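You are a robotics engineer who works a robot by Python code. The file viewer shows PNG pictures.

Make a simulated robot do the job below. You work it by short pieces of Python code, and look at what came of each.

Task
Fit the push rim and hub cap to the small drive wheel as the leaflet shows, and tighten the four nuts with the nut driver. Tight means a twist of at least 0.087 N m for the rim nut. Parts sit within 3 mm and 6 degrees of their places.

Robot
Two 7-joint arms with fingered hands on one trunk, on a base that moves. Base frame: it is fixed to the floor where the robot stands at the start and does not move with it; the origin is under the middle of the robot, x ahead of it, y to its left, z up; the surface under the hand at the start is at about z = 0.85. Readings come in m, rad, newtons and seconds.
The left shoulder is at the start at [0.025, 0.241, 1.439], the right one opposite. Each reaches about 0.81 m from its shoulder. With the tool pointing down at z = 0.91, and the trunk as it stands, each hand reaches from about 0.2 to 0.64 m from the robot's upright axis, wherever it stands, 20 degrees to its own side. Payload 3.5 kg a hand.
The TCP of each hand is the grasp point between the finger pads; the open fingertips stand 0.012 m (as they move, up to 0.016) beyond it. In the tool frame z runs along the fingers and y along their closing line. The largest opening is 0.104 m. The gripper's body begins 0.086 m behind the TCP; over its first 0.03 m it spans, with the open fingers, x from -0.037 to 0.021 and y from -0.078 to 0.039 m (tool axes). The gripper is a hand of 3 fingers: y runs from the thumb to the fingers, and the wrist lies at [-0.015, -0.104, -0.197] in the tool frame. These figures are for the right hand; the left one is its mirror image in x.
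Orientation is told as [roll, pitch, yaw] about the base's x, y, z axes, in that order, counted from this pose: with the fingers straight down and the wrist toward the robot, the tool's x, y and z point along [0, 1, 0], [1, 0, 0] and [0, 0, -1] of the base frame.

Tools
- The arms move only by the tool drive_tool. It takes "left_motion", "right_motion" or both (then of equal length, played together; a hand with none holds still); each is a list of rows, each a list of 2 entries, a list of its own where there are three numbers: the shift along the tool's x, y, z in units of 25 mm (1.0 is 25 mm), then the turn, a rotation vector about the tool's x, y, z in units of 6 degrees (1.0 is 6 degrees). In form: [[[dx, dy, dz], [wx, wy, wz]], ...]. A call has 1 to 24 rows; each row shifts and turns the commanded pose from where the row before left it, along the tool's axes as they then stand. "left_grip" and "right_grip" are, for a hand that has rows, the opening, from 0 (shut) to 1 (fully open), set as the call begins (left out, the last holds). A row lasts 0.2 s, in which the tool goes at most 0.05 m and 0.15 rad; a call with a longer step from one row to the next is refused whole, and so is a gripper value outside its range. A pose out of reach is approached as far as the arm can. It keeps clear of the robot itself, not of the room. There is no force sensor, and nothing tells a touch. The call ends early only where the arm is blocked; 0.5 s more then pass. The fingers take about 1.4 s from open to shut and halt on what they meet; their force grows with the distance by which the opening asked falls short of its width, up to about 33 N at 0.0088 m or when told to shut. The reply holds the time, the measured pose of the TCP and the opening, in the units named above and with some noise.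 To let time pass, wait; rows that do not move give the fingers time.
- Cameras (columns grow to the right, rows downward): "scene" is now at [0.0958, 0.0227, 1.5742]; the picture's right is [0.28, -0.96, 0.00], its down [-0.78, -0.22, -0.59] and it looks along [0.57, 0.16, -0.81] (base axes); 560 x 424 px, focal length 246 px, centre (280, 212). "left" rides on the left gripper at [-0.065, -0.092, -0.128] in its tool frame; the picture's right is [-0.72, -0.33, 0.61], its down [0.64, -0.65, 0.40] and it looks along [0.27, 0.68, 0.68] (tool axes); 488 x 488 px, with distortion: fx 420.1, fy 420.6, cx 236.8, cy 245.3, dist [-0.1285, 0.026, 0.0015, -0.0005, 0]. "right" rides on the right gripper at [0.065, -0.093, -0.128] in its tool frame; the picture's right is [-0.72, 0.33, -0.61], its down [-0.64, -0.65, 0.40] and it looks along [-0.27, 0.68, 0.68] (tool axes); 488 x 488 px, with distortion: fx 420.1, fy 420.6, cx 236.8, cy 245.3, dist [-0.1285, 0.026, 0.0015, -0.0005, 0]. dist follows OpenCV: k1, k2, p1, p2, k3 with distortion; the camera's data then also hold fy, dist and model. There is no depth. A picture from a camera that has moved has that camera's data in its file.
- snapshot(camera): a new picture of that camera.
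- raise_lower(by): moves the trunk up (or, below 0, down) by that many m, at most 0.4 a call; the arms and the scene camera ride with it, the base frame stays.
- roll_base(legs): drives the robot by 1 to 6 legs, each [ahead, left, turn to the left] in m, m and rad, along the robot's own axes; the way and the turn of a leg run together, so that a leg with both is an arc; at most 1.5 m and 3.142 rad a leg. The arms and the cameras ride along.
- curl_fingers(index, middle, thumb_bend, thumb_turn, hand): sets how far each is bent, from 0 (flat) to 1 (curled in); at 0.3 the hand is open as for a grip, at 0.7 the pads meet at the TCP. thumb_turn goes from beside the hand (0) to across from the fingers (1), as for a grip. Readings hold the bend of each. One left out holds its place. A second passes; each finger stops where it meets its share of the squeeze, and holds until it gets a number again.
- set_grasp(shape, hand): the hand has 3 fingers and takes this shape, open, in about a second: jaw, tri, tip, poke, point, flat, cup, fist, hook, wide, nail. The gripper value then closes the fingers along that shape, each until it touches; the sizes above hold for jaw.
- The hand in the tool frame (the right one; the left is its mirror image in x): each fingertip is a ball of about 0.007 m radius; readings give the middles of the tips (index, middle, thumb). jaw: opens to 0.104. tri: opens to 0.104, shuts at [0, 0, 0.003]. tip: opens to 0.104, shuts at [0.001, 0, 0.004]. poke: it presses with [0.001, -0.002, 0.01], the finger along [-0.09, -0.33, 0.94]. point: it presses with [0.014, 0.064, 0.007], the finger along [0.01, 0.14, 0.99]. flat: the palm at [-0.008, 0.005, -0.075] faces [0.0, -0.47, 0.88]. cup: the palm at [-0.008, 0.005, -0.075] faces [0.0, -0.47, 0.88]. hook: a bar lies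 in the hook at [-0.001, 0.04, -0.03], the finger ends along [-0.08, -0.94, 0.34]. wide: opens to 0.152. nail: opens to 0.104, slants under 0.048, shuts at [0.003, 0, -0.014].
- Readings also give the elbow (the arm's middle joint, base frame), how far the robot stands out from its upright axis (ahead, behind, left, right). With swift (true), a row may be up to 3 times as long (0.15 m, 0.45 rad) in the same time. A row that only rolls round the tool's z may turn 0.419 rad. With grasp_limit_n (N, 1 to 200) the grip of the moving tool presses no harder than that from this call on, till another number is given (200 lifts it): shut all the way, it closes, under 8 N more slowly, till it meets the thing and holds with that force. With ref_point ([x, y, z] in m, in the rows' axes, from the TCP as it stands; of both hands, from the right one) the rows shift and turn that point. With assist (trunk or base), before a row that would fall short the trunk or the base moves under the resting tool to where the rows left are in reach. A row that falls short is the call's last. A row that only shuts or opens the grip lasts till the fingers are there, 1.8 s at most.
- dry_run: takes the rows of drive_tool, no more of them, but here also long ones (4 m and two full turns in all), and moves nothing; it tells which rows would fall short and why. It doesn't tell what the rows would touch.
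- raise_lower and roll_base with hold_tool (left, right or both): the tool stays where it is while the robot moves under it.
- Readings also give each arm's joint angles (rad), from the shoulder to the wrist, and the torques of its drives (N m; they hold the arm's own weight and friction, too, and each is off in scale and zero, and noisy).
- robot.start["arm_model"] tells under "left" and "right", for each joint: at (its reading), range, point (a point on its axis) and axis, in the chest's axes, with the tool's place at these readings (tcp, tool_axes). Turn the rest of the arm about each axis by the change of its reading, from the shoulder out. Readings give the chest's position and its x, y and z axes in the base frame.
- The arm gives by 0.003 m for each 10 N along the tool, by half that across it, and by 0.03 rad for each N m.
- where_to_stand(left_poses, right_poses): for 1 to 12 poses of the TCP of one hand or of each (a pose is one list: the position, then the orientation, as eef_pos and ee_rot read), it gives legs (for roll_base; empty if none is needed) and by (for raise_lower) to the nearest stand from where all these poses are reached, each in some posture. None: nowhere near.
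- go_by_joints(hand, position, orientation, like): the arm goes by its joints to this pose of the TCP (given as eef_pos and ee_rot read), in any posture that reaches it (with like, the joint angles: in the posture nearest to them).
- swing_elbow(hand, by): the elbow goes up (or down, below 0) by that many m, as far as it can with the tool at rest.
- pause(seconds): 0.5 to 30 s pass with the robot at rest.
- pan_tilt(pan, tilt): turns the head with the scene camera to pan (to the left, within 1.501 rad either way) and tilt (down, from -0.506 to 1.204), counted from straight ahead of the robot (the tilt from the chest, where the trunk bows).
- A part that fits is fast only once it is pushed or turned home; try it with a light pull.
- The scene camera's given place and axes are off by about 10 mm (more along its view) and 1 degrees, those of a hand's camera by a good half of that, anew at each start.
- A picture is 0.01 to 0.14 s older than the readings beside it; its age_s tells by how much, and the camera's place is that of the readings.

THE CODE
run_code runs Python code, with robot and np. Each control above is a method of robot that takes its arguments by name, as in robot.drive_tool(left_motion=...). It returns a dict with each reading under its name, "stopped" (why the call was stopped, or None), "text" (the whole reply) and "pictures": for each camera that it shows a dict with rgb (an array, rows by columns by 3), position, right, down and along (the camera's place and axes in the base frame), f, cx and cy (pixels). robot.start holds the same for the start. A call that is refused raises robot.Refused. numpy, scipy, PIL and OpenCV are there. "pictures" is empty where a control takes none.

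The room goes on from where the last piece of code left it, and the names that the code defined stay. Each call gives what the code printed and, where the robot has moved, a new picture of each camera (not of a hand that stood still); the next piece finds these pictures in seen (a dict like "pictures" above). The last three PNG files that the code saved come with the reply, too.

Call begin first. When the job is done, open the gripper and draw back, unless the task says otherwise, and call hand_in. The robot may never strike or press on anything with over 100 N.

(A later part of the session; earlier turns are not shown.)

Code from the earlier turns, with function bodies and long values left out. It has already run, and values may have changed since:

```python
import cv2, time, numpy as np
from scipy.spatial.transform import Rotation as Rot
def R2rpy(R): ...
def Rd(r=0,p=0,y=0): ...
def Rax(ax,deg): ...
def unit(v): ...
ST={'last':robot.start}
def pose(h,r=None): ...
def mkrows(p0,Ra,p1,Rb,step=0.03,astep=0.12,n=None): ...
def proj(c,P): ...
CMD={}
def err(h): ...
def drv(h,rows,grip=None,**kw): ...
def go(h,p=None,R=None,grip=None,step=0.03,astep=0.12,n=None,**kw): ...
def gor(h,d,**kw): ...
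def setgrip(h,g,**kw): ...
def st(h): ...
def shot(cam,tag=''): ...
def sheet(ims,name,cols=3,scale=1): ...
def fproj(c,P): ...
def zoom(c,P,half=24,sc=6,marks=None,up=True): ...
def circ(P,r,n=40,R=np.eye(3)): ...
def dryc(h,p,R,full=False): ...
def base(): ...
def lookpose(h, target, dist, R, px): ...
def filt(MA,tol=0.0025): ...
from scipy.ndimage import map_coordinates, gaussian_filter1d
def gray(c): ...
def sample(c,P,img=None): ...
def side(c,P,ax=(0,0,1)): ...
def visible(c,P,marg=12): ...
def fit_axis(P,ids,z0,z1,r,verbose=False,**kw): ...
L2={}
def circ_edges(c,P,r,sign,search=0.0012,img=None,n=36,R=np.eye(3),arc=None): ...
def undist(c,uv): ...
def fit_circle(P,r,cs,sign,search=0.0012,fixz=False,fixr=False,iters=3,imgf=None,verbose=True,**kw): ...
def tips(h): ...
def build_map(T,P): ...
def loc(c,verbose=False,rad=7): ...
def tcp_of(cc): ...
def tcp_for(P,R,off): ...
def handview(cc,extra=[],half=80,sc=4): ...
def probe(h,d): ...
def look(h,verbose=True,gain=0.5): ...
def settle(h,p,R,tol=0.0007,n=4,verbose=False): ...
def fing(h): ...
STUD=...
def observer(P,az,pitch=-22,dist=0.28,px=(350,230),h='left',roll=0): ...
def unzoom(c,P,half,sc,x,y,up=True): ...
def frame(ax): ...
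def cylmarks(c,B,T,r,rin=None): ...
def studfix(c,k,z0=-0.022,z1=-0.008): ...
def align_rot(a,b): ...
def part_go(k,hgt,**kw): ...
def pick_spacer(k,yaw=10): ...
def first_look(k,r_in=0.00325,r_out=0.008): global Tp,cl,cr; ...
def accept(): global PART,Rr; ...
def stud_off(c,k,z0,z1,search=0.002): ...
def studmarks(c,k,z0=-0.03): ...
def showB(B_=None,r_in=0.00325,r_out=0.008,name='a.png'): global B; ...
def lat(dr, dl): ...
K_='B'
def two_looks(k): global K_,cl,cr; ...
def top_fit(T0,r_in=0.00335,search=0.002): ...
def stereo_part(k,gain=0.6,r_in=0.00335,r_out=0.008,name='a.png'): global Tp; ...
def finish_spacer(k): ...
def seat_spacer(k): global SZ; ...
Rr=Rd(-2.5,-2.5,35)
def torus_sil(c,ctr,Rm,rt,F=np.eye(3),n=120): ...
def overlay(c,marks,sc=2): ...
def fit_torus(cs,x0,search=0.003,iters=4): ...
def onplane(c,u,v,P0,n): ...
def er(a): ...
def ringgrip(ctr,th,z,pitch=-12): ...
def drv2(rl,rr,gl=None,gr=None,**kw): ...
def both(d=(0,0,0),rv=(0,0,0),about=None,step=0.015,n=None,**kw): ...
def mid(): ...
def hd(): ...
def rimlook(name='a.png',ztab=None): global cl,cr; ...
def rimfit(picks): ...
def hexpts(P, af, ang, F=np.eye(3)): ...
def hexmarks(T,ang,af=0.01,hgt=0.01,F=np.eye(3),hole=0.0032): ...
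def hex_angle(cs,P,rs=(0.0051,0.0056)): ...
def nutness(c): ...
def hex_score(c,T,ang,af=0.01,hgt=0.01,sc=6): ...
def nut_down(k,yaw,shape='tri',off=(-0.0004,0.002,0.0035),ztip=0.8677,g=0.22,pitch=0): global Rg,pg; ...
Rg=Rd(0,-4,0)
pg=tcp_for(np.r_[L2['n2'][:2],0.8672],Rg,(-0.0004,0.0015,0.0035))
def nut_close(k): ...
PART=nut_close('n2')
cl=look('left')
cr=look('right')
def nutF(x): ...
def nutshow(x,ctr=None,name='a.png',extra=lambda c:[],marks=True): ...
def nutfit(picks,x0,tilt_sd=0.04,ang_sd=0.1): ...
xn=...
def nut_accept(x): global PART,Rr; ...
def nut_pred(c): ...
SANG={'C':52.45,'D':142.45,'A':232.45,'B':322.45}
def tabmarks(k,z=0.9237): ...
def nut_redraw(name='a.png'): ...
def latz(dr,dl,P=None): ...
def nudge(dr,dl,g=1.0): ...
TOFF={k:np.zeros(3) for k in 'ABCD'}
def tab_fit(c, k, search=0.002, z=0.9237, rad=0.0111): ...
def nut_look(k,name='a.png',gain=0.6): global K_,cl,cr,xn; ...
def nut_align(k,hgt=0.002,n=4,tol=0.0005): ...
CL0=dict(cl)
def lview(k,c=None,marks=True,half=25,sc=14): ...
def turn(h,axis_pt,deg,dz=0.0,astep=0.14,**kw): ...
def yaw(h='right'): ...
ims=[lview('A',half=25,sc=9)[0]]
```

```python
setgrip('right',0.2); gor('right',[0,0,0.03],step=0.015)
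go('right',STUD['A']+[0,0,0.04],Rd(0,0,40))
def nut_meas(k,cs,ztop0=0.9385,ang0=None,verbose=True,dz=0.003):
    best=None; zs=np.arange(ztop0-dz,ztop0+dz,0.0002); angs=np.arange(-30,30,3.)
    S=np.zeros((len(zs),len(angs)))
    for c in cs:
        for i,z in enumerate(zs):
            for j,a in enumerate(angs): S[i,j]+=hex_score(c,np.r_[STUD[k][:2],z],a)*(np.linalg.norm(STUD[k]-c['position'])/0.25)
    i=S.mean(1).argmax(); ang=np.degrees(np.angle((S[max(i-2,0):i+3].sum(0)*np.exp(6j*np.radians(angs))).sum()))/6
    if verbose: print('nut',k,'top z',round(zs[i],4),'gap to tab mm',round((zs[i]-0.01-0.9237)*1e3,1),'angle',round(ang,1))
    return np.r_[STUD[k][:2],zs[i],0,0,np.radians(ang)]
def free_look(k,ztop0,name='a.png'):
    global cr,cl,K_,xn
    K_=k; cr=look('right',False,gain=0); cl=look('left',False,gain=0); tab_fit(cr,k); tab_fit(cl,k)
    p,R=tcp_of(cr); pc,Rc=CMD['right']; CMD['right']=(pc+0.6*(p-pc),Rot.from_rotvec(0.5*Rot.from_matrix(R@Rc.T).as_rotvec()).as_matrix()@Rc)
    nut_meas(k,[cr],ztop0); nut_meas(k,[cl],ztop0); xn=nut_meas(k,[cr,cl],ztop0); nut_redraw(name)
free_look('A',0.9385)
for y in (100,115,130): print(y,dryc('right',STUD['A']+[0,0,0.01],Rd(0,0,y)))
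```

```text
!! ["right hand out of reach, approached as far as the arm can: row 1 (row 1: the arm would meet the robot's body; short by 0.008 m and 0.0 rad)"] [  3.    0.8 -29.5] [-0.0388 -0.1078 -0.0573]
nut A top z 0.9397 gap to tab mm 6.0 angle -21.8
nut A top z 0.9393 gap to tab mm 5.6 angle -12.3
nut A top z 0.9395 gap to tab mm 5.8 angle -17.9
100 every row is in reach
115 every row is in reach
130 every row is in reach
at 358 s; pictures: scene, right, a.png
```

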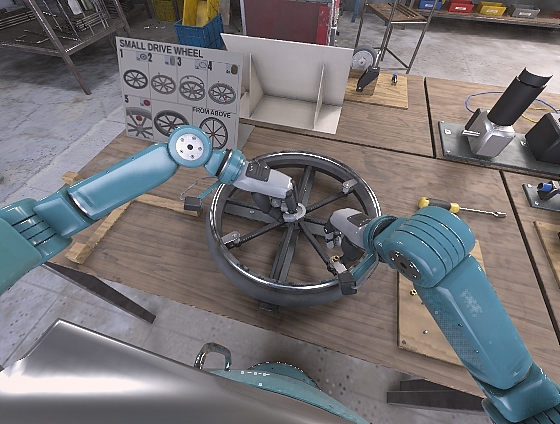

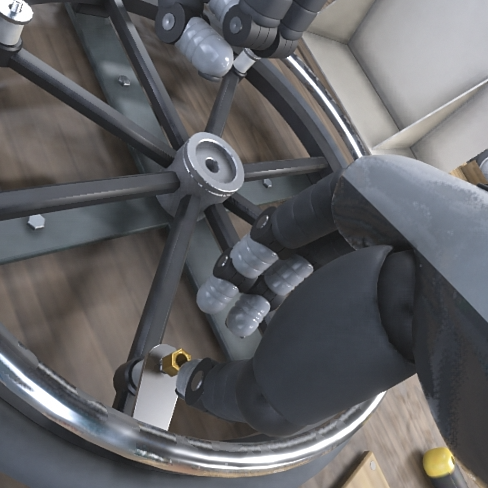

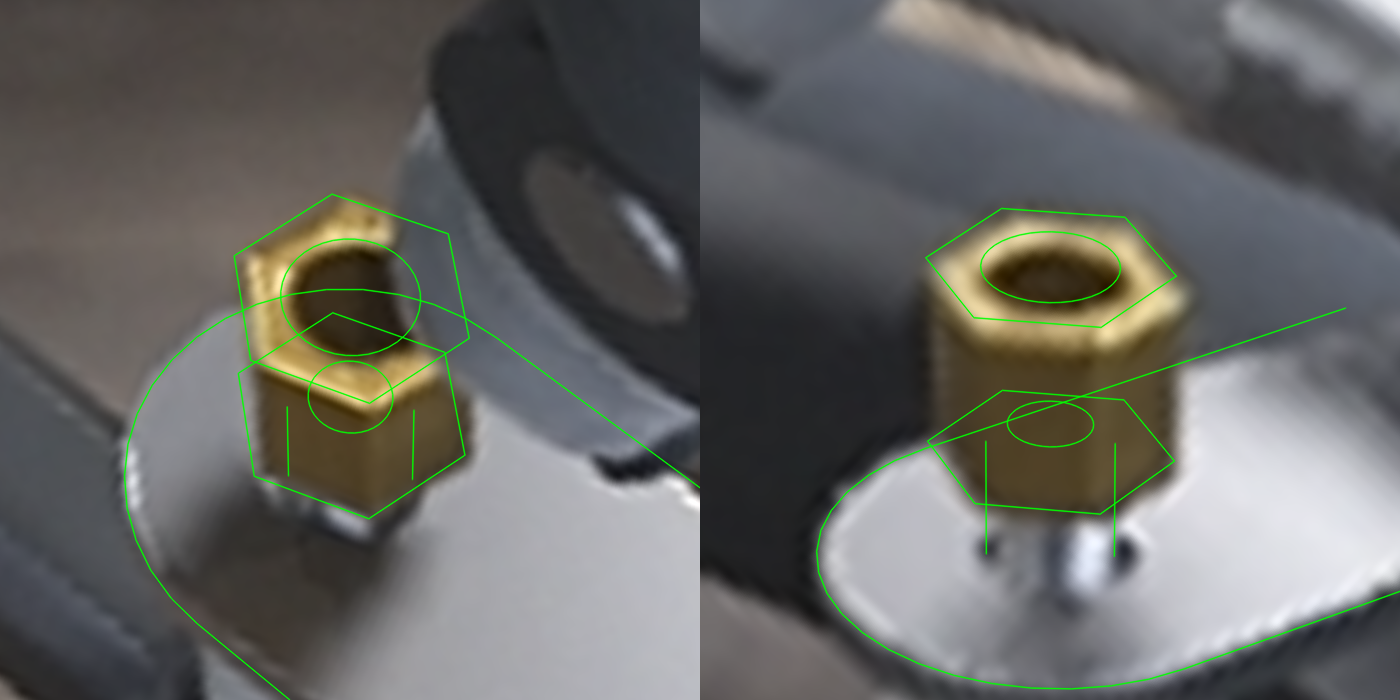

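```python
TOFF['A']=-latz(7,8); print(TOFF['A'])
def stroke_pose(k,ztop,y):
    R=Rd(0,-2,y); z=max(ztop+0.0008,0.9372); return np.r_[STUD[k][:2],z]-R@np.array([0,0.0005,0])*[1,1,0],R
def strokes(k,ztop,y0,deg,n,force=5,first=None,pitch=0.001):
    ST['bad']=False
    for i in range(n):
        ys=y0 if (first is None or i>0) else first
        p,R=stroke_pose(k,ztop,ys)
        if i==0:
            go('right',p+[0,0,0.02],R,grip=0.2); c=look('right',False,gain=0); tab_fit(c,k); CMD['right']=(CMD['right'][0]+0.7*(tcp_of(c)[0]-CMD['right'][0]),CMD['right'][1])
        go('right',p,R,grip=0.2,step=0.01,astep=0.145)
        e=err('right')[0]
        setgrip('right',0.0,grasp_limit_n=force); t=tips('right')*1e3
        d=ys-(y0-deg); turn('right',STUD[k],-d,dz=0 if p[2]<=0.9373 else -pitch*d/360); e2=err('right')[0]; tq=ST['last']['right_joint torques'][-1]
        setgrip('right',0.2); ztop-=pitch*d/360
        print(i,'err',e.round(1),e2.round(1),'tips y',t[:,1].round(1),'tq7',tq)
        if ST['bad']: break
    p,R=stroke_pose(k,ztop,y0-deg+20); go('right',p,R)
    go('right',STUD[k]+[0,0,0.042],Rd(0,0,max(y0-deg+30,25)),grip=0.3)
    return ztop
pl,Rl=observer(STUD['A']+[0,0,0.005],-65,dist=0.32); go('left',pl,Rl)
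z=strokes('A',0.939,115,120,3,first=100); free_look('A',z)
```

```text
[ 0.0003  0.0003 -0.    ]
0 err [0.8 1.2 1. ] [-1.2  0.3  1.4] tips y [  5.9   7.2 -10.7] tq7 0.18
1 err [-0.5  0.5  0.2] [-0.9  1.6  2. ] tips y [  5.8   6.3 -12.7] tq7 0.18
2 err [-1.   2.7  2.3] [0.1 0.3 3.1] tips y [  6.2   4.7 -13.3] tq7 0.23
nut A top z 0.9392 gap to tab mm 5.5 angle 4.4
nut A top z 0.9382 gap to tab mm 4.5 angle -5.3
nut A top z 0.9386 gap to tab mm 4.9 angle -0.7
at 390 s; pictures: scene, right, left, a.png
```

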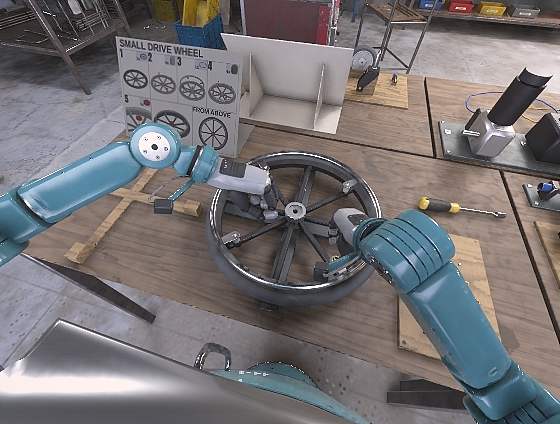

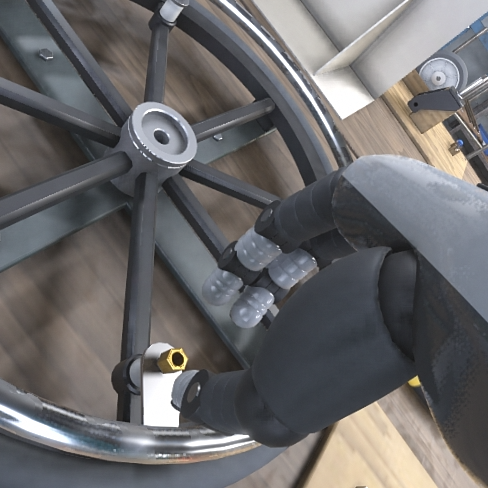

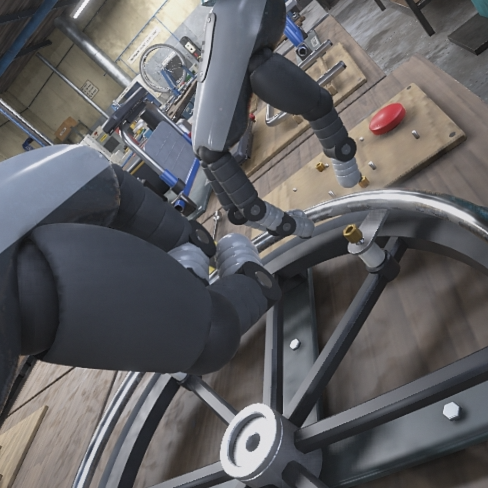

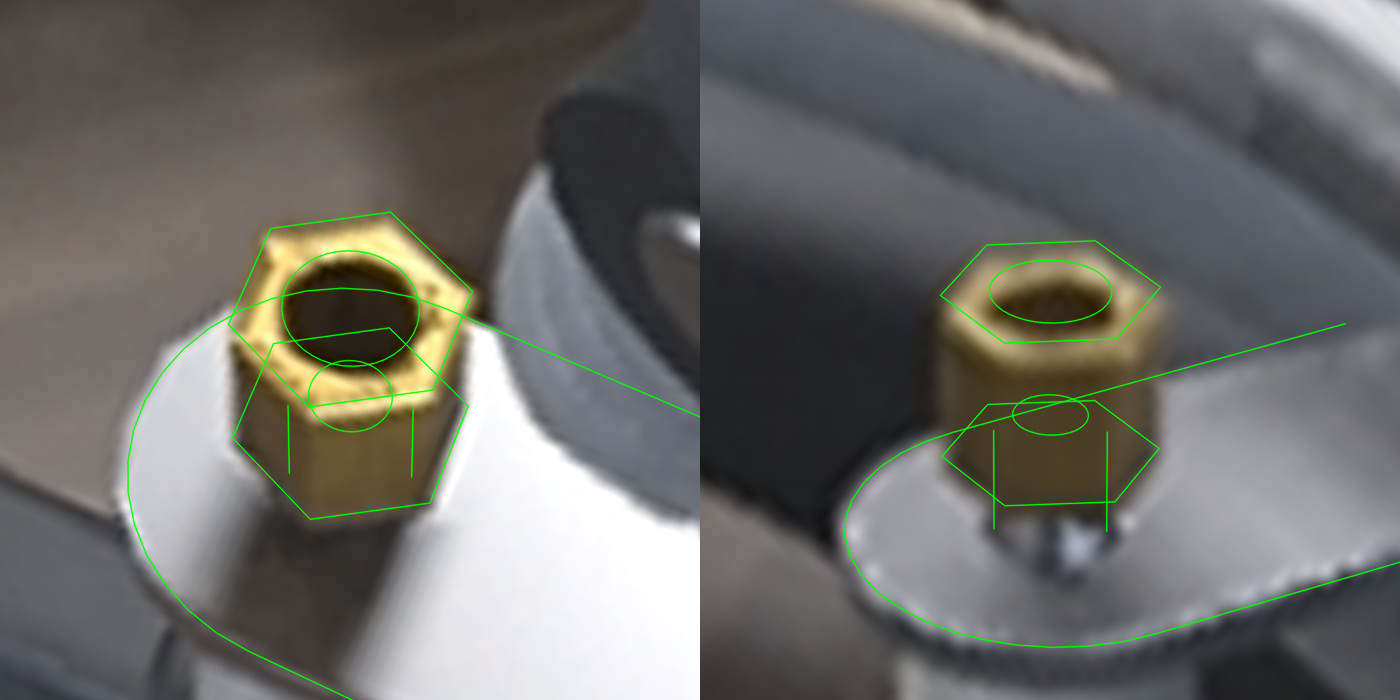

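```python
def hole_z(c,k,z0,dz=0.003):
    zs=np.arange(z0-dz,z0+dz,0.00005); t=np.linspace(0,2*np.pi,36,endpoint=False); E=np.c_[np.cos(t),np.sin(t),0*t]; img=np.log(gray(c)+10)
    ctr=np.c_[np.tile(STUD[k][:2],(len(zs),1)),zs][:,None]
    sc=(sample(c,ctr+0.0041*E,img)-sample(c,ctr+0.0026*E,img)).mean(1); return zs[sc.argmax()]
def free_look(k,ztop0,name='a.png'):
    global cr,cl,K_,xn
    K_=k; cr=look('right',False,gain=0); cl=look('left',False,gain=0); tab_fit(cr,k); tab_fit(cl,k)
    p,R=tcp_of(cr); pc,Rc=CMD['right']; CMD['right']=(pc+0.6*(p-pc),Rot.from_rotvec(0.5*Rot.from_matrix(R@Rc.T).as_rotvec()).as_matrix()@Rc)
    zr,zl=hole_z(cr,k,ztop0),hole_z(cl,k,ztop0); z=0.35*zr+0.65*zl+0.0001
    angs=np.arange(-30,30,2.); S=np.array([[hex_score(c,np.r_[STUD[k][:2],z],a) for a in angs] for c in (cr,cl)]); zz=(S*np.exp(6j*np.radians(angs))).sum(1)
    ang=np.degrees(np.angle(zz.sum()))/6
    print('nut',k,'gap to tab mm: right',round((zr-0.9336)*1e3,2),'left',round((zl-0.9336)*1e3,2),'angle',round(ang,1),(np.degrees(np.angle(zz))/6).round(1))
    xn=np.r_[STUD[k][:2],z,0,0,np.radians(ang)]; nut_redraw(name); return z,ang
z,ang=free_look('A',0.938,'b.png')
z=strokes('A',z,115,120,6,force=3); z,ang=free_look('A',z)
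```

```text
nut A gap to tab mm: right 4.25 left 3.95 angle 1.6 [ 9.  -5.1]
0 err [-0.3  0.6 -0.4] [ 1.6 -1.   1.3] tips y [  6.8   5.1 -11.9] tq7 0.28
1 err [0.6 1.6 1.1] [-0.2  1.   0.6] tips y [  6.1   5.8 -11.8] tq7 0.1
2 err [0.2 3.4 1. ] [0.  1.9 1.2] tips y [  4.8   4.  -13. ] tq7 0.19
3 err [-0.4  2.2  1.2] [-0.8  0.4  1.3] tips y [  6.1   6.6 -11.8] tq7 0.21
4 err [-2.7  1.4  1.1] [-2.3  0.9  1.5] tips y [  5.1   6.1 -12.7] tq7 0.12
5 err [-3.1  3.2  1.9] [-1.5  1.3  3.1] tips y [  4.7   4.9 -14.5] tq7 0.1
nut A gap to tab mm: right 2.5 left 2.2 angle 18.0 [18.9 -2.7]
at 450 s; pictures: scene, right, b.png, a.png
```

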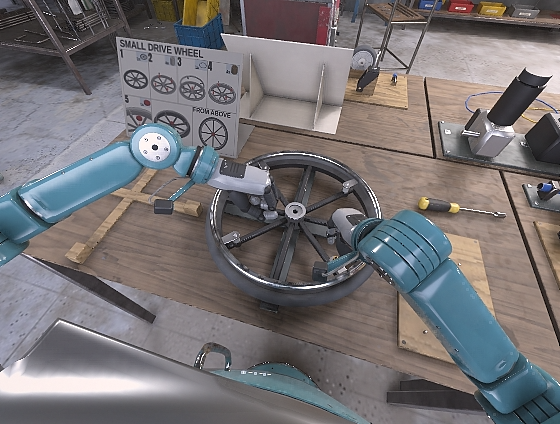

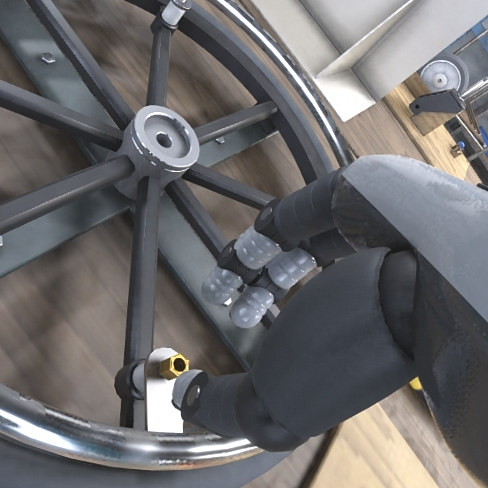

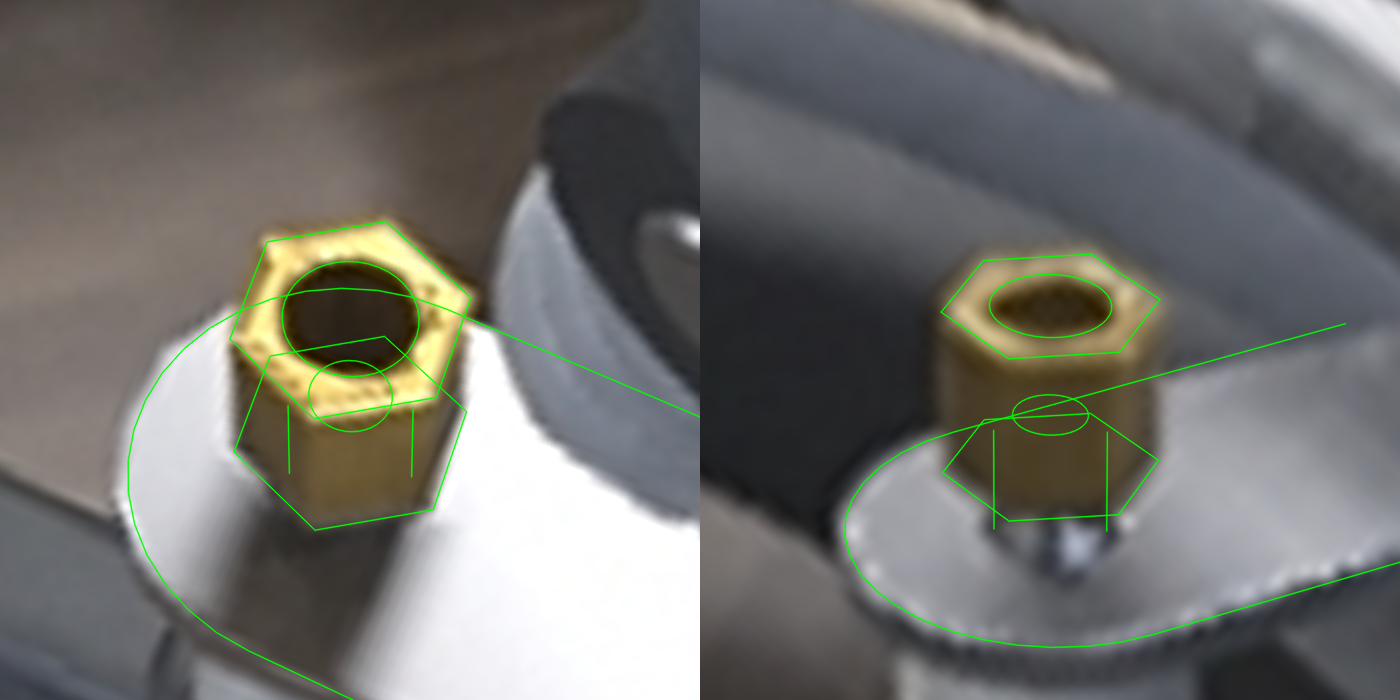

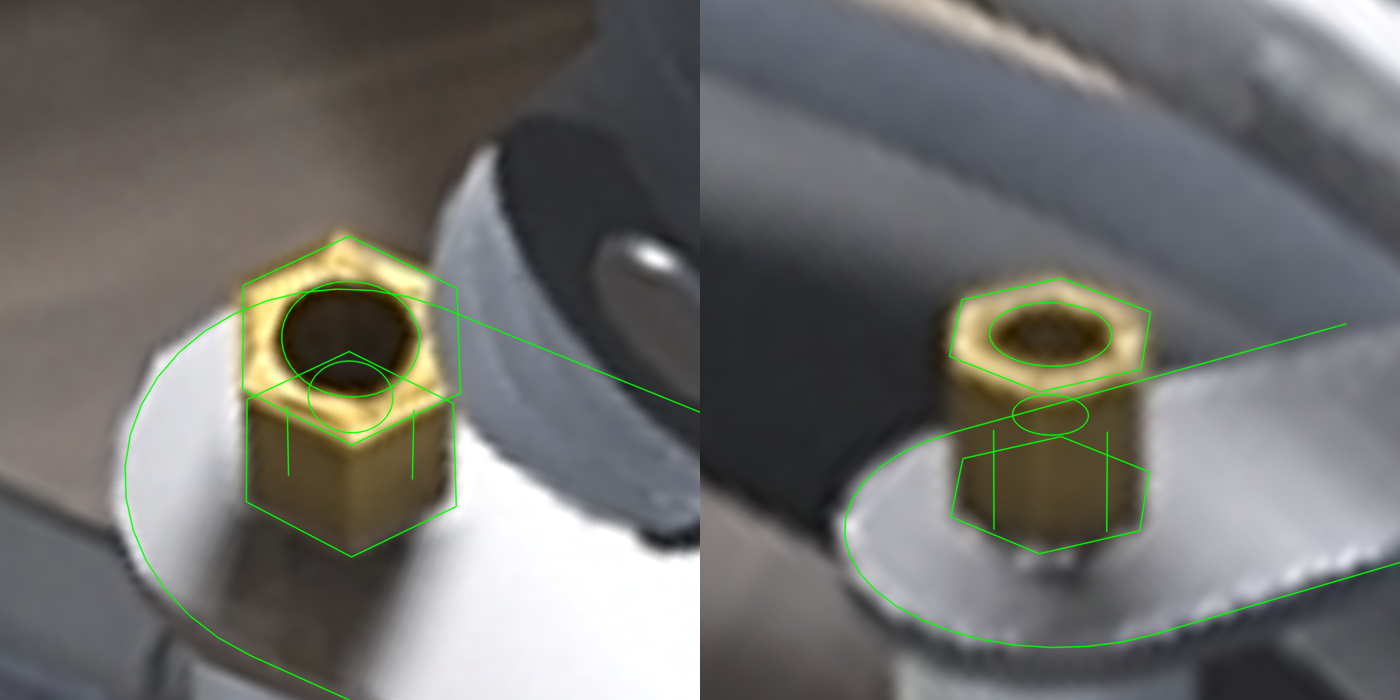

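```python
def drift(h,g=0.4):
    p,R=pose(h); pc,Rc=CMD[h]; CMD[h]=(pc+g*(p-pc),Rot.from_rotvec(0.3*Rot.from_matrix(R@Rc.T).as_rotvec()).as_matrix()@Rc)
def strokes(k,ztop,y0,deg,n,force=4,first=None,pitch=0.001,yend=25):
    ST['bad']=False
    for i in range(n):
        ys=y0 if (first is None or i>0) else first
        p,R=stroke_pose(k,ztop,ys)
        if i==0: go('right',p+[0,0,0.02],R,grip=0.2); drift('right',0.6)
        go('right',p,R,grip=0.2,step=0.01,astep=0.145)
        c=look('right',False,gain=0); e=(c['tcp'][0]-p)*1e3; CMD['right']=(CMD['right'][0]+0.6*e/1e3,CMD['right'][1])
        if np.linalg.norm(e)>1.2: go('right',p,R)
        setgrip('right',0.0,grasp_limit_n=force); t=tips('right')*1e3
        d=ys-(y0-deg); turn('right',STUD[k],-d,dz=0 if p[2]<=0.9373 else -pitch*d/360); e2=err('right')[0]; tq=ST['last']['right_joint torques'][-1]
        setgrip('right',0.2); ztop-=pitch*d/360
        print(i,'err',e.round(1),e2.round(1),'tips y',t[:,1].round(1),'tq7',tq)
        if ST['bad']: break
    p,R=stroke_pose(k,ztop,y0-deg+15); go('right',p,R)
    gor('right',[0,0,0.015]); go('right',STUD[k]+[0,0,0.045],Rd(0,0,yend),grip=0.35)
    return ztop
z=strokes('A',z,115,120,5,first=ang+60+(0 if ang>0 else 60)); z,ang=free_look('A',z)
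```

```text
0 err [ 0.4  0.2 -0.4] [-1.   0.5  1.2] tips y [  5.6   6.  -11.9] tq7 0.19
1 err [-1.2  0.7  0.9] [-1.   0.6  0.9] tips y [ 5.6  8.1 -9.6] tq7 0.08
2 err [-0.2  1.1  0.6] [-1.7  0.5 -0.7] tips y [  7.7   7.5 -10.3] tq7 0.12
3 err [-2.3 -0.7  0.3] [-1.3  0.6  0.3] tips y [  7.    6.9 -10.8] tq7 0.06
4 err [-0.5  1.1 -0.5] [-1.3 -0.6 -0.5] tips y [  7.2   6.2 -10.8] tq7 0.15
nut A gap to tab mm: right 2.55 left 0.9 angle 8.3 [13.4 -4.2]
at 503 s; pictures: scene, right, a.png
```

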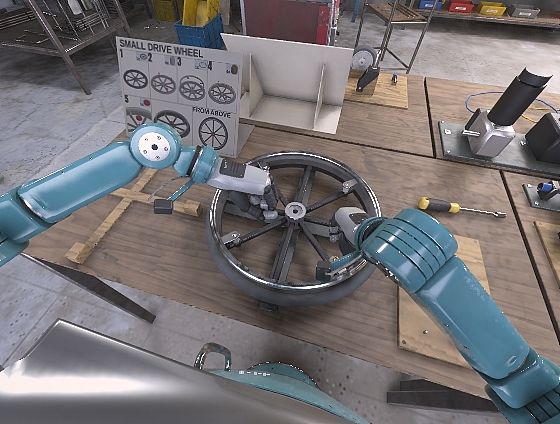

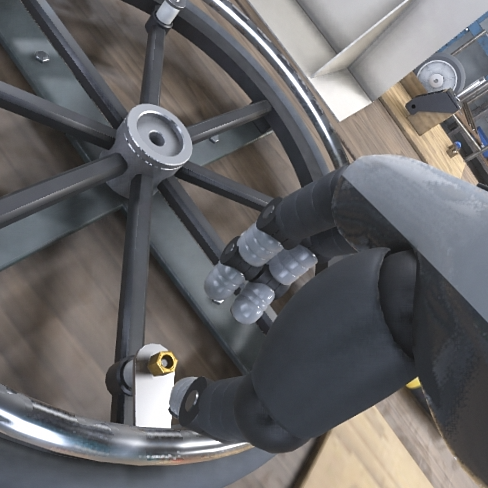

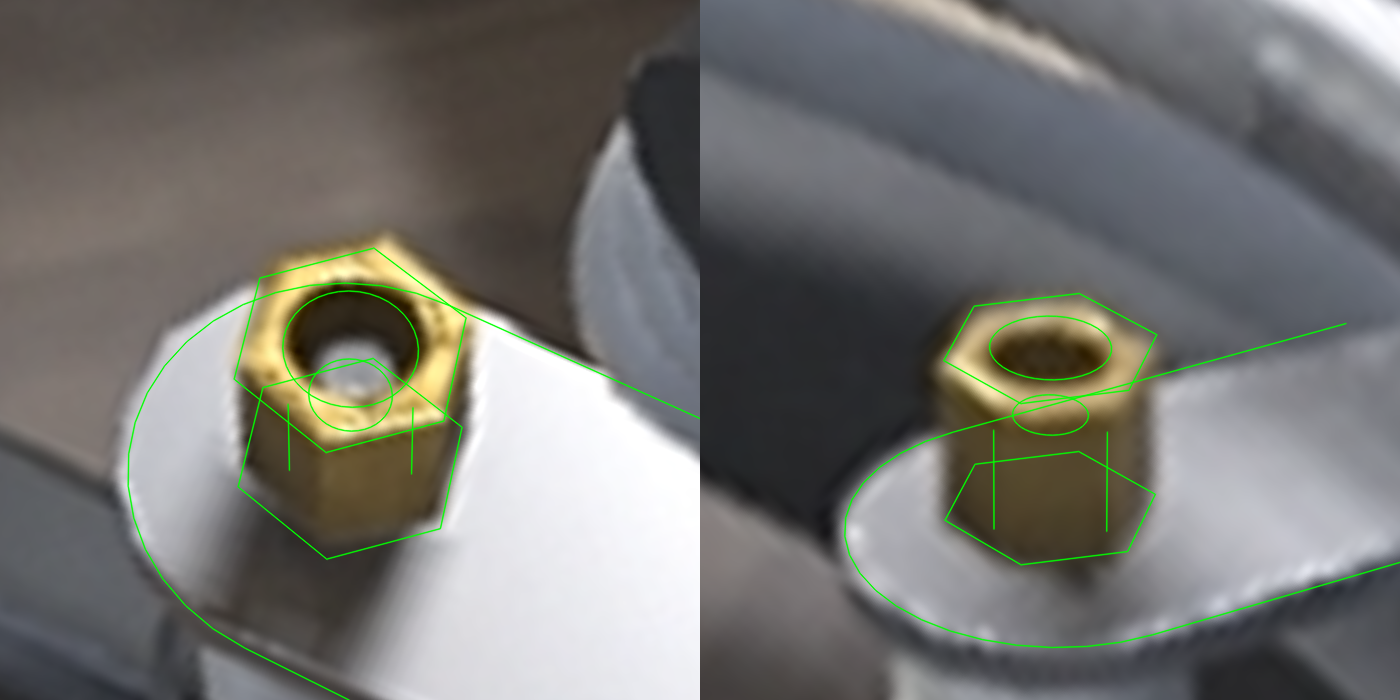

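```python
z=strokes('A',0.9345,110,115,1); z,ang=free_look('A',z,'c.png'); NUTS={'A':(z,ang)}
def pick_nut(k,yaw_):
    global pg,Rg,PART
    Rg=Rd(0,-1,yaw_); pg=np.r_[L2[k][:2],0.8724]-Rg@np.array([0.0,0.0008,0.0])*[1,1,0]
    p=CMD['right'][0]
    if p[2]<0.99: go('right',[p[0],p[1],1.0])
    go('right',np.r_[pg[:2],0.99],Rg,grip=0.22); go('right',pg+[0,0,0.025],Rg); look('right',False,gain=0.8)
    settle('right',pg+[0,0,0.005],Rg,tol=0.0006,n=4)
    go('right',pg,Rg); c=look('right',gain=0); e=c['tcp'][0]-pg
    if np.linalg.norm(e[:2])>0.001 or abs(e[2])>0.001:
        CMD['right']=(CMD['right'][0]+0.6*e,CMD['right'][1]); go('right',pg,Rg); c=look('right',gain=0)
    PART=nut_close(k); print({k:(v*1e3).round(1) for k,v in PART.items()})
pick_nut('n4',2)
```

```text
0 err [ 0.7 -0.1  1.6] [-0.4  0.7  0.2] tips y [  6.7   7.6 -11.1] tq7 0.08
nut A gap to tab mm: right 1.08 left 0.58 angle 11.3 [13.9 -3.4]
settled right tries 4 err mm [-0.42 -0.02 -0.34] n 28
look right 230 n 26 true [ 0.6139 -0.2296  0.8726] true-cmd mm [-0.76  0.07  0.16] deg [-0.08  0.43  0.33]
right gap 0.0008 bend [0.69, 0.7, 0.69, 1.0] tips [[9.0, 8.4, 3.6], [-9.1, 5.0, 3.8], [0.0, -9.0, 3.6]]
look right 231 n 27 true [ 0.6136 -0.2296  0.8727] true-cmd mm [-1.03  0.08  0.26] deg [-0.08  0.46  0.31]
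right gap 0.0003 bend [0.7, 0.7, 0.69, 1.0] tips [[9.0, 8.4, 3.6], [-9.1, 5.0, 3.8], [0.0, -9.0, 3.6]]
look right 232 n 47 true [ 0.6136 -0.2303  0.8971] true-cmd mm [-1.09 -0.67  0.72] deg [-0.11  0.5   0.28]
{'T': array([-0.1,  1.8,  2.7]), 'B': array([-0.1,  1.7, 12.7]), 'X': array([ -9.8, 999.9,   9.4])}
at 527 s; pictures: scene, right, c.png, b.png
```

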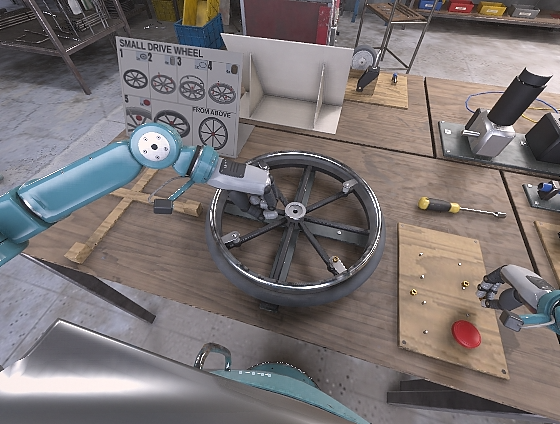

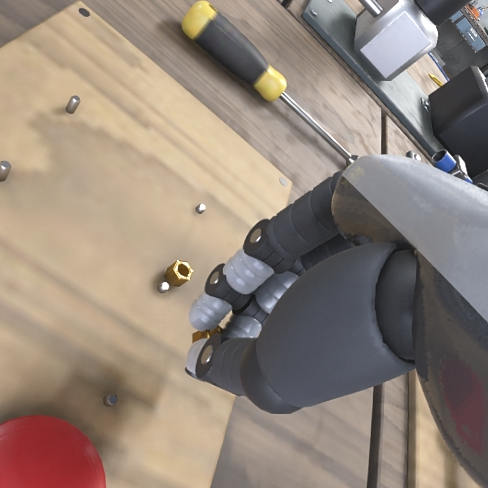

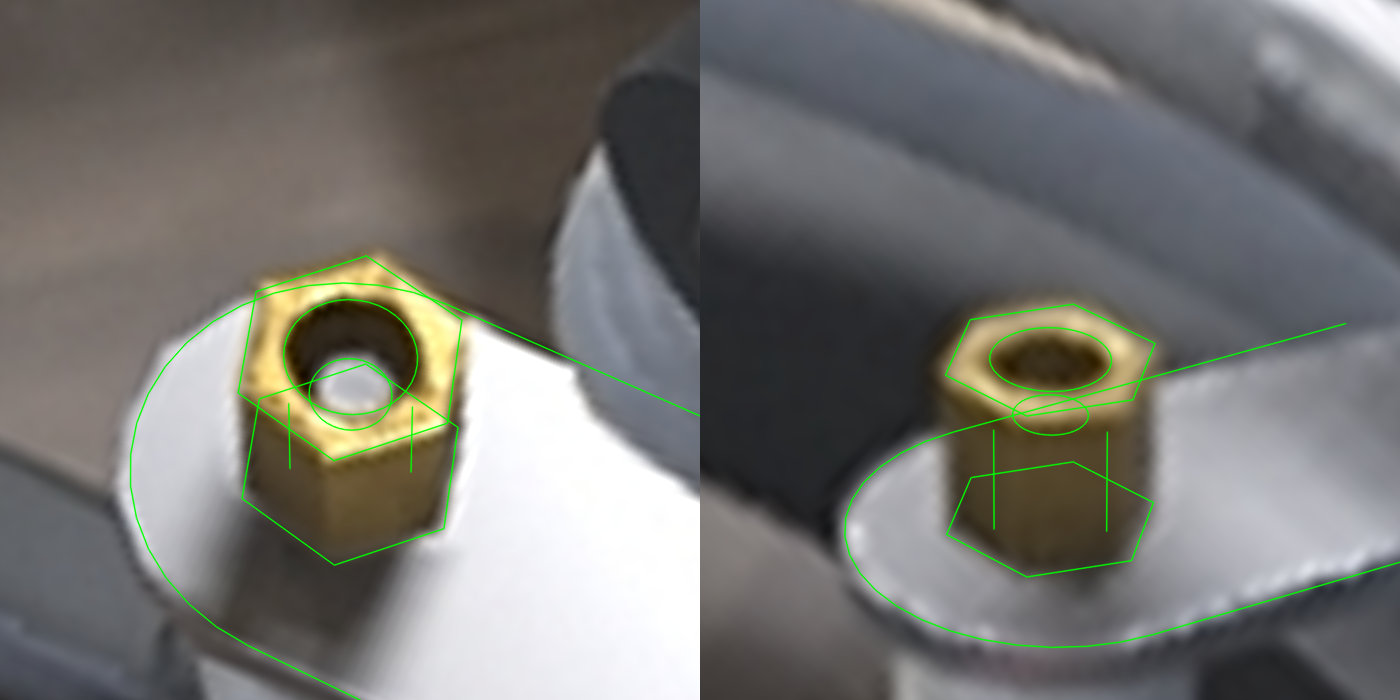

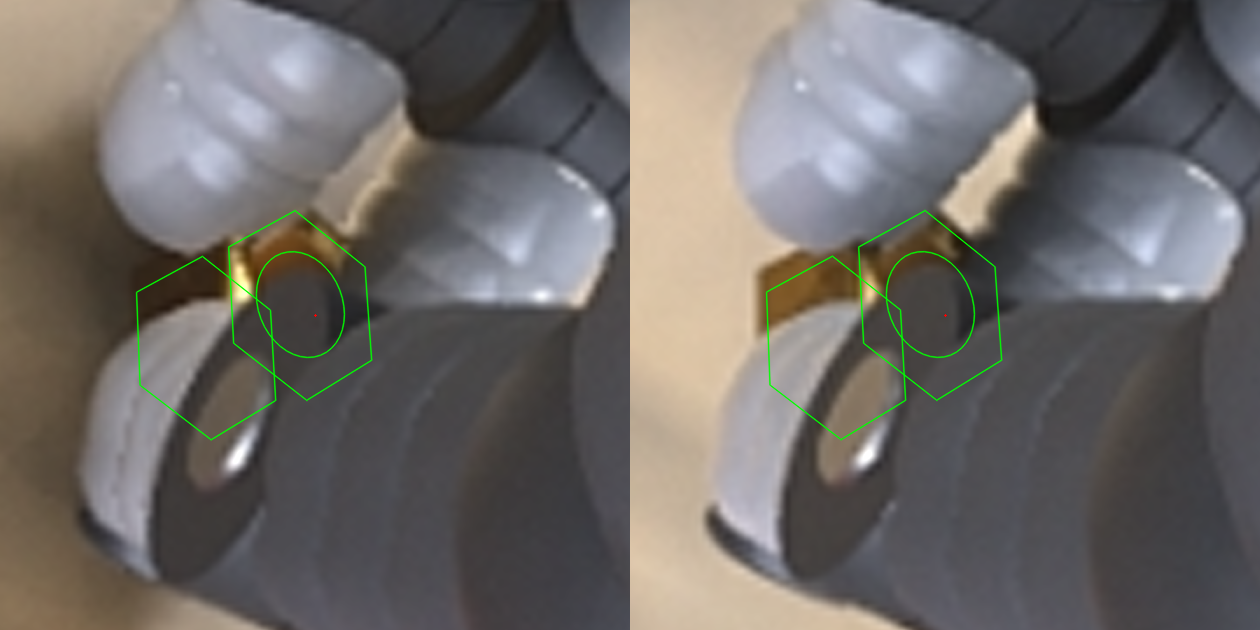

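```python
def present_nut(k,az,yaw_,dist=0.29):
    global Rr
    pl,Rl=observer(STUD[k]+[0,0,0.005],az,dist=dist); t=dryc('left',pl,Rl); print(t)
    if 'every' not in t: return
    gor('left',[0,0,0.03]); go('left',pl+[0,0,0.02],Rl); go('left',pl,Rl)
    Rr=Rd(0,-1,yaw_); p=CMD['right'][0]
    go('right',[p[0],p[1],0.985],step=0.015); go('right',STUD[k]+[0,0,0.05],Rr,step=0.02); look('right',False,gain=0.7)
    part_go(k,0.007); nut_look(k)
present_nut('B',-48,14)
```

```text
every row is in reach
bottom-stud [-0.47 -0.35  8.83] tab shifts [-0.1  -0.8   0.75] [-0.1 -0.2  0.7]
at 537 s; pictures: scene, right, left, a.png
```

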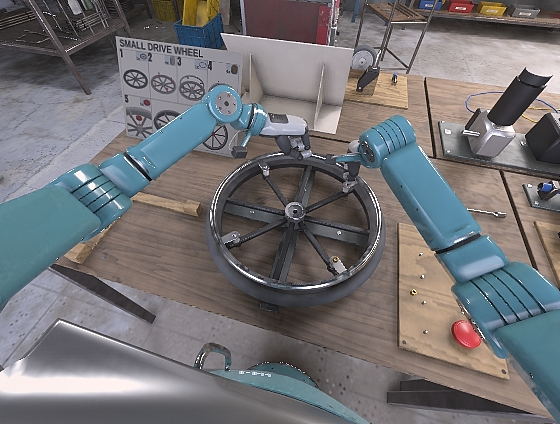

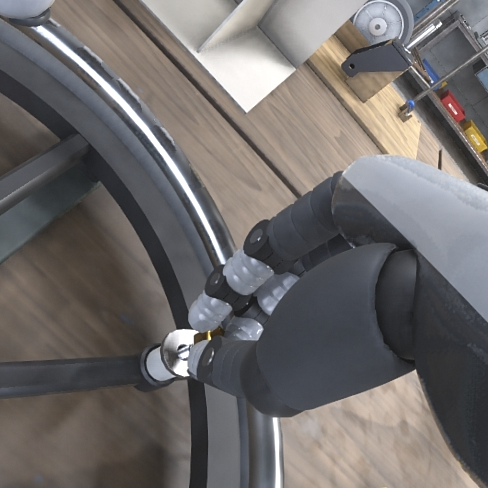

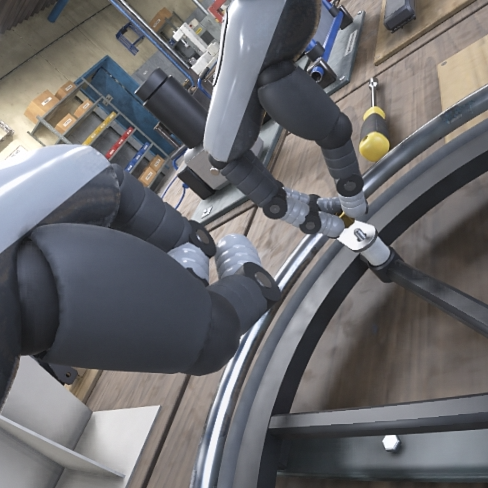

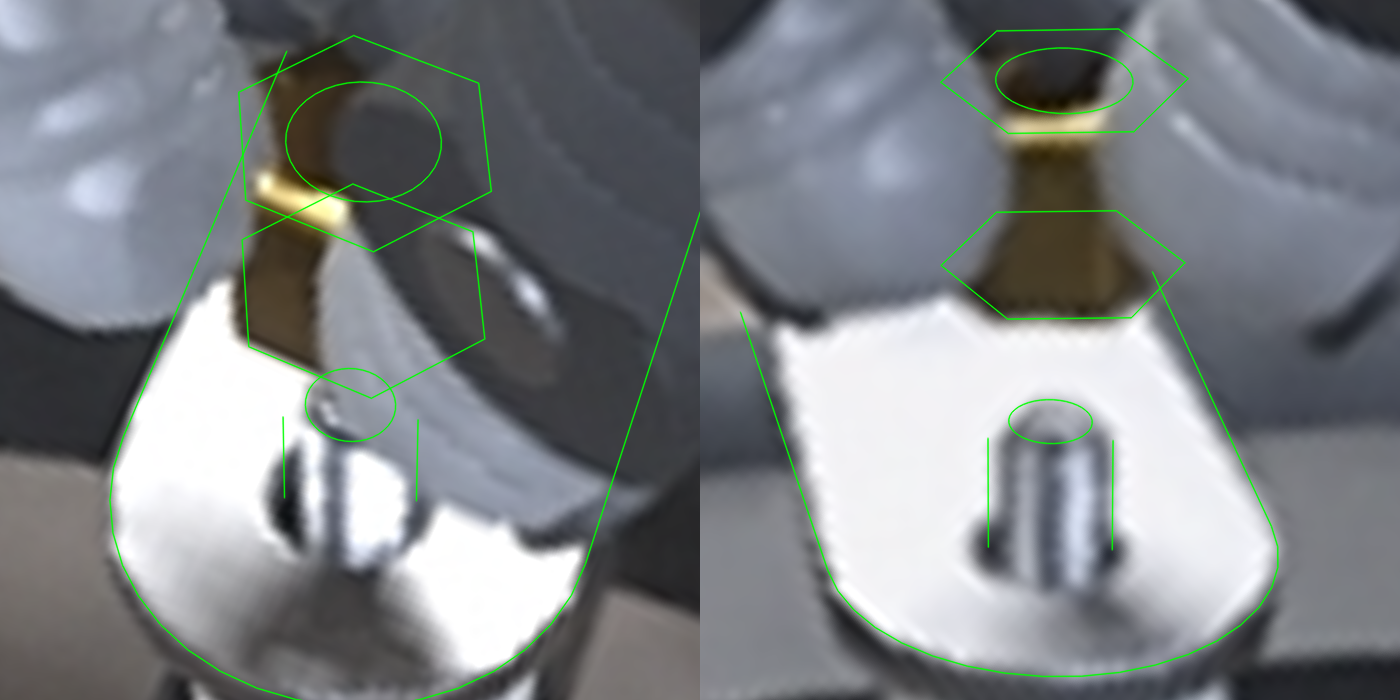

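```python
def stud_shift(dr,dl):
    # the stud shows dr, dl px right of its model: move the cameras and the tab's offset
    A=[];b=[]
    for c,d,sc in((cr,dr,10),(cl,dl,14)):
        P=STUD[K_]; n=side(c,P); k=np.linalg.norm(np.diff(proj(c,[P,P+n*0.001]),axis=0))*sc/0.001; A.append(n[:2]); b.append(d/k)
    A=np.array(A); d=np.r_[np.linalg.solve(A.T@A+0.1*np.eye(2),A.T@b),0]; TOFF[K_]=TOFF[K_]-d; print('tab offset',TOFF[K_]*1e3)
x0=xn.copy()
xn=nutfit([('r',104,1,255,192),('r',104,0,236,339),('l',104,0,990,322),('l',164,0,1118,322),('l',104,1,1003,138)],x0,tilt_sd=0.06,ang_sd=0.05)
nut_redraw('b.png'); stud_shift(8,3); nut_accept(xn); nut_align('B')
```

```text
T [0.7857 0.1098 0.949 ] tilt [ 4.  -1.2] +- [1.3 1.6] ang 13.8 dz -0.01 res [-0.7 -0.   0.7  0.   0.5  0.1 -0.8  0.6  0.3 -0.6  1.1 -0.2  0.1 -0. ]
tab offset [-0.0493  0.334   0.    ]
{'T': array([-0.8,  2.4,  3.6]), 'B': array([-0.1,  2.6, 13.6]), 'X': array([ -3.7, 999.8, -20. ])} [-3.6  1.2 13.9]
bottom-stud [ 0.34 -0.05  2.2 ] tab shifts [ 0.1  -0.7   0.65] [-0.3   0.3   0.62]
at 538 s; pictures: scene, right, b.png, a.png
```

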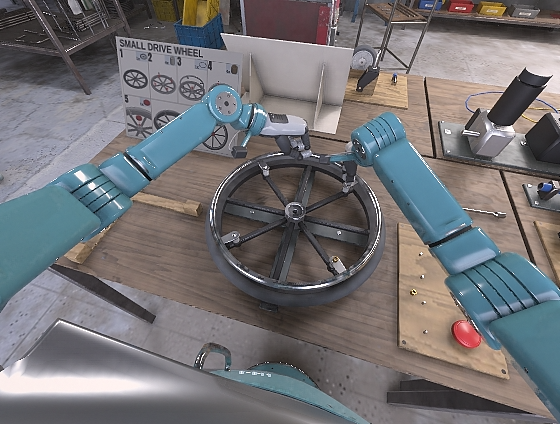

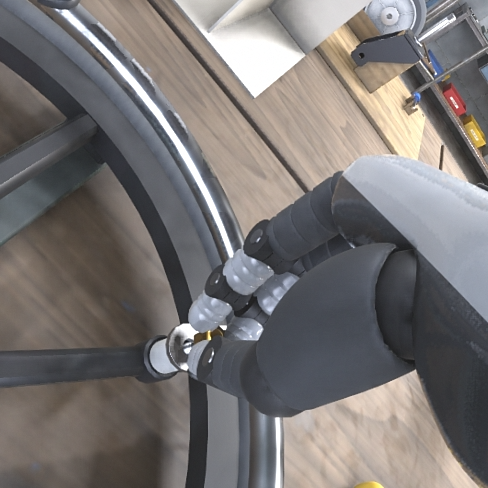

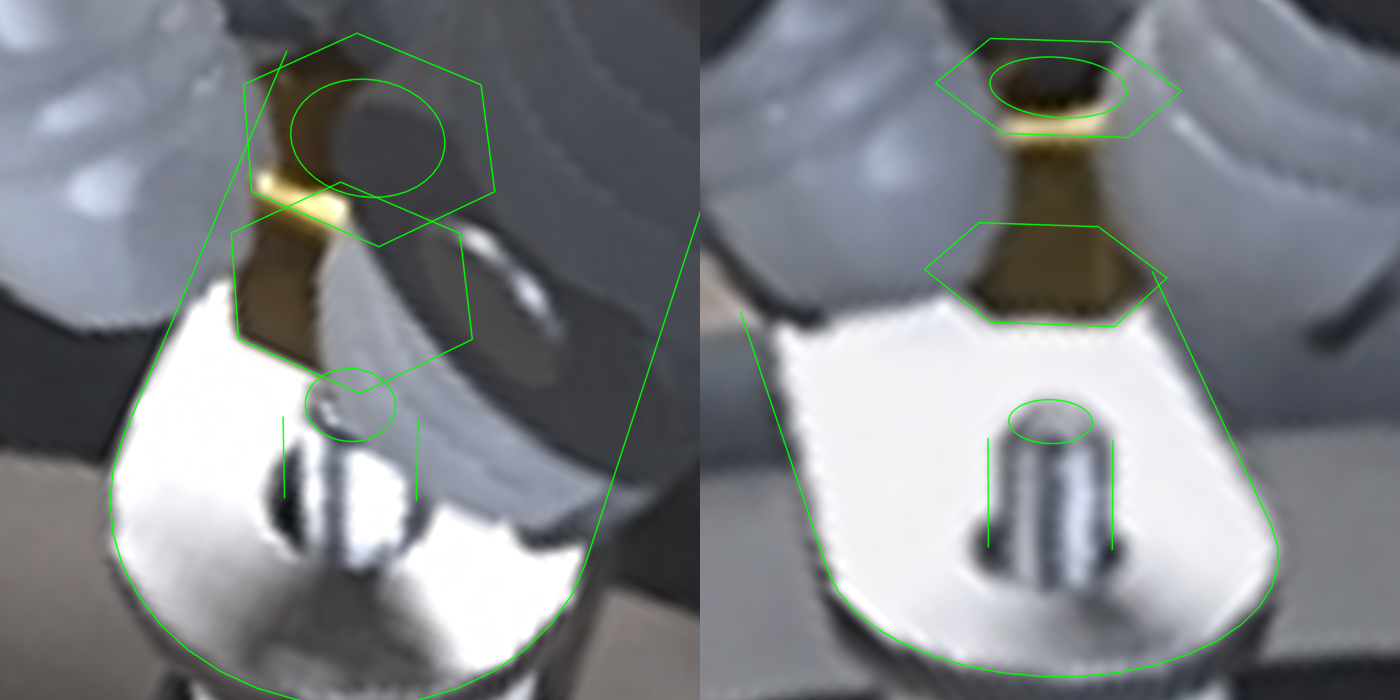

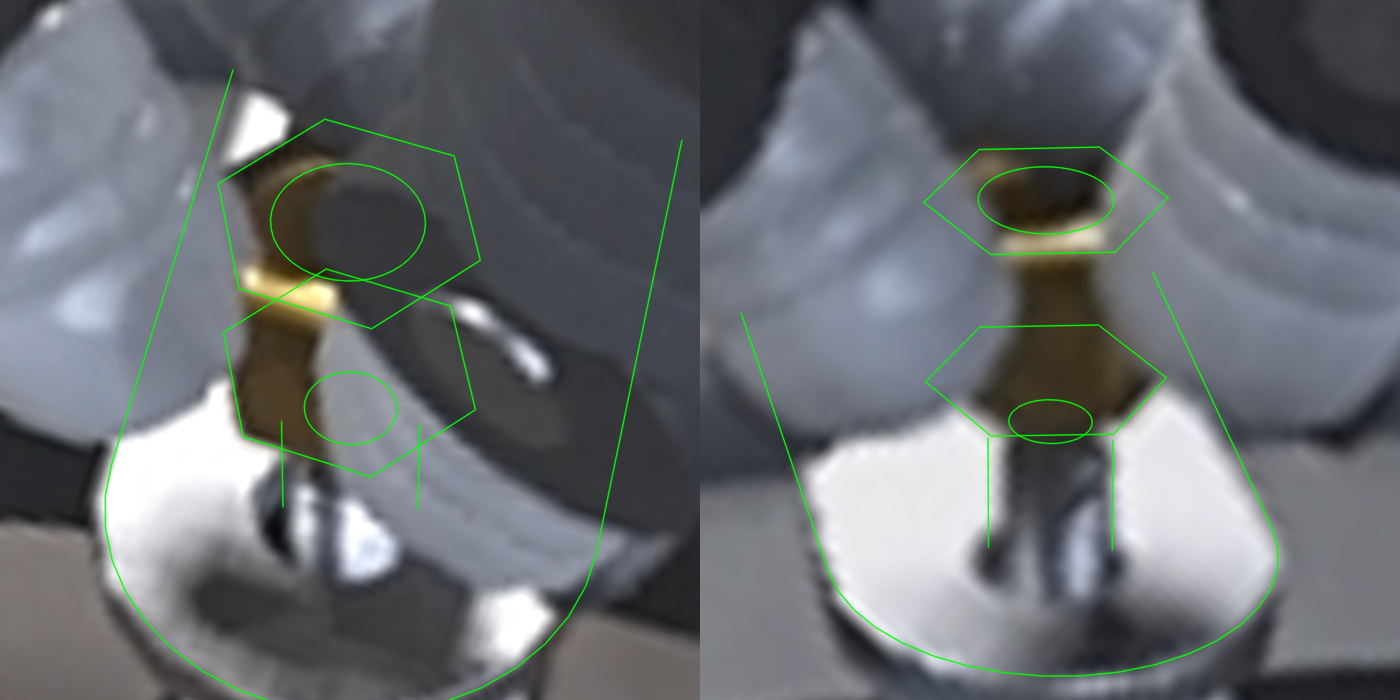

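```python
def yawrange(k):
    ok=[]
    for y in range(-75,140,15):
        t=dryc('right',STUD[k]+[0,0,0.008],Rd(0,-2,y)); 
        if 'every' in t: ok.append(y)
    print('yaw range',min(ok),max(ok),len(ok)); return ok
def nut_on(k):
    global CL0
    CL0=dict(cl); part_go(k,-0.0028,n=4); e=nut_look(k,gain=0.0); fing('right')
yawrange('B'); nut_on('B')
```

```text
yaw range -45 75 9
bottom-stud [ 2.02 -1.97 -2.11] tab shifts [ 0.5  -1.7   0.59] [ 0.1  -2.    0.55]
right gap 0.0018 bend [0.7, 0.7, 0.69, 1.0] tips [[9.4, 7.0, 4.2], [-9.5, 6.2, 3.9], [0.0, -9.0, 3.6]]
at 539 s; pictures: scene, right, a.png
```

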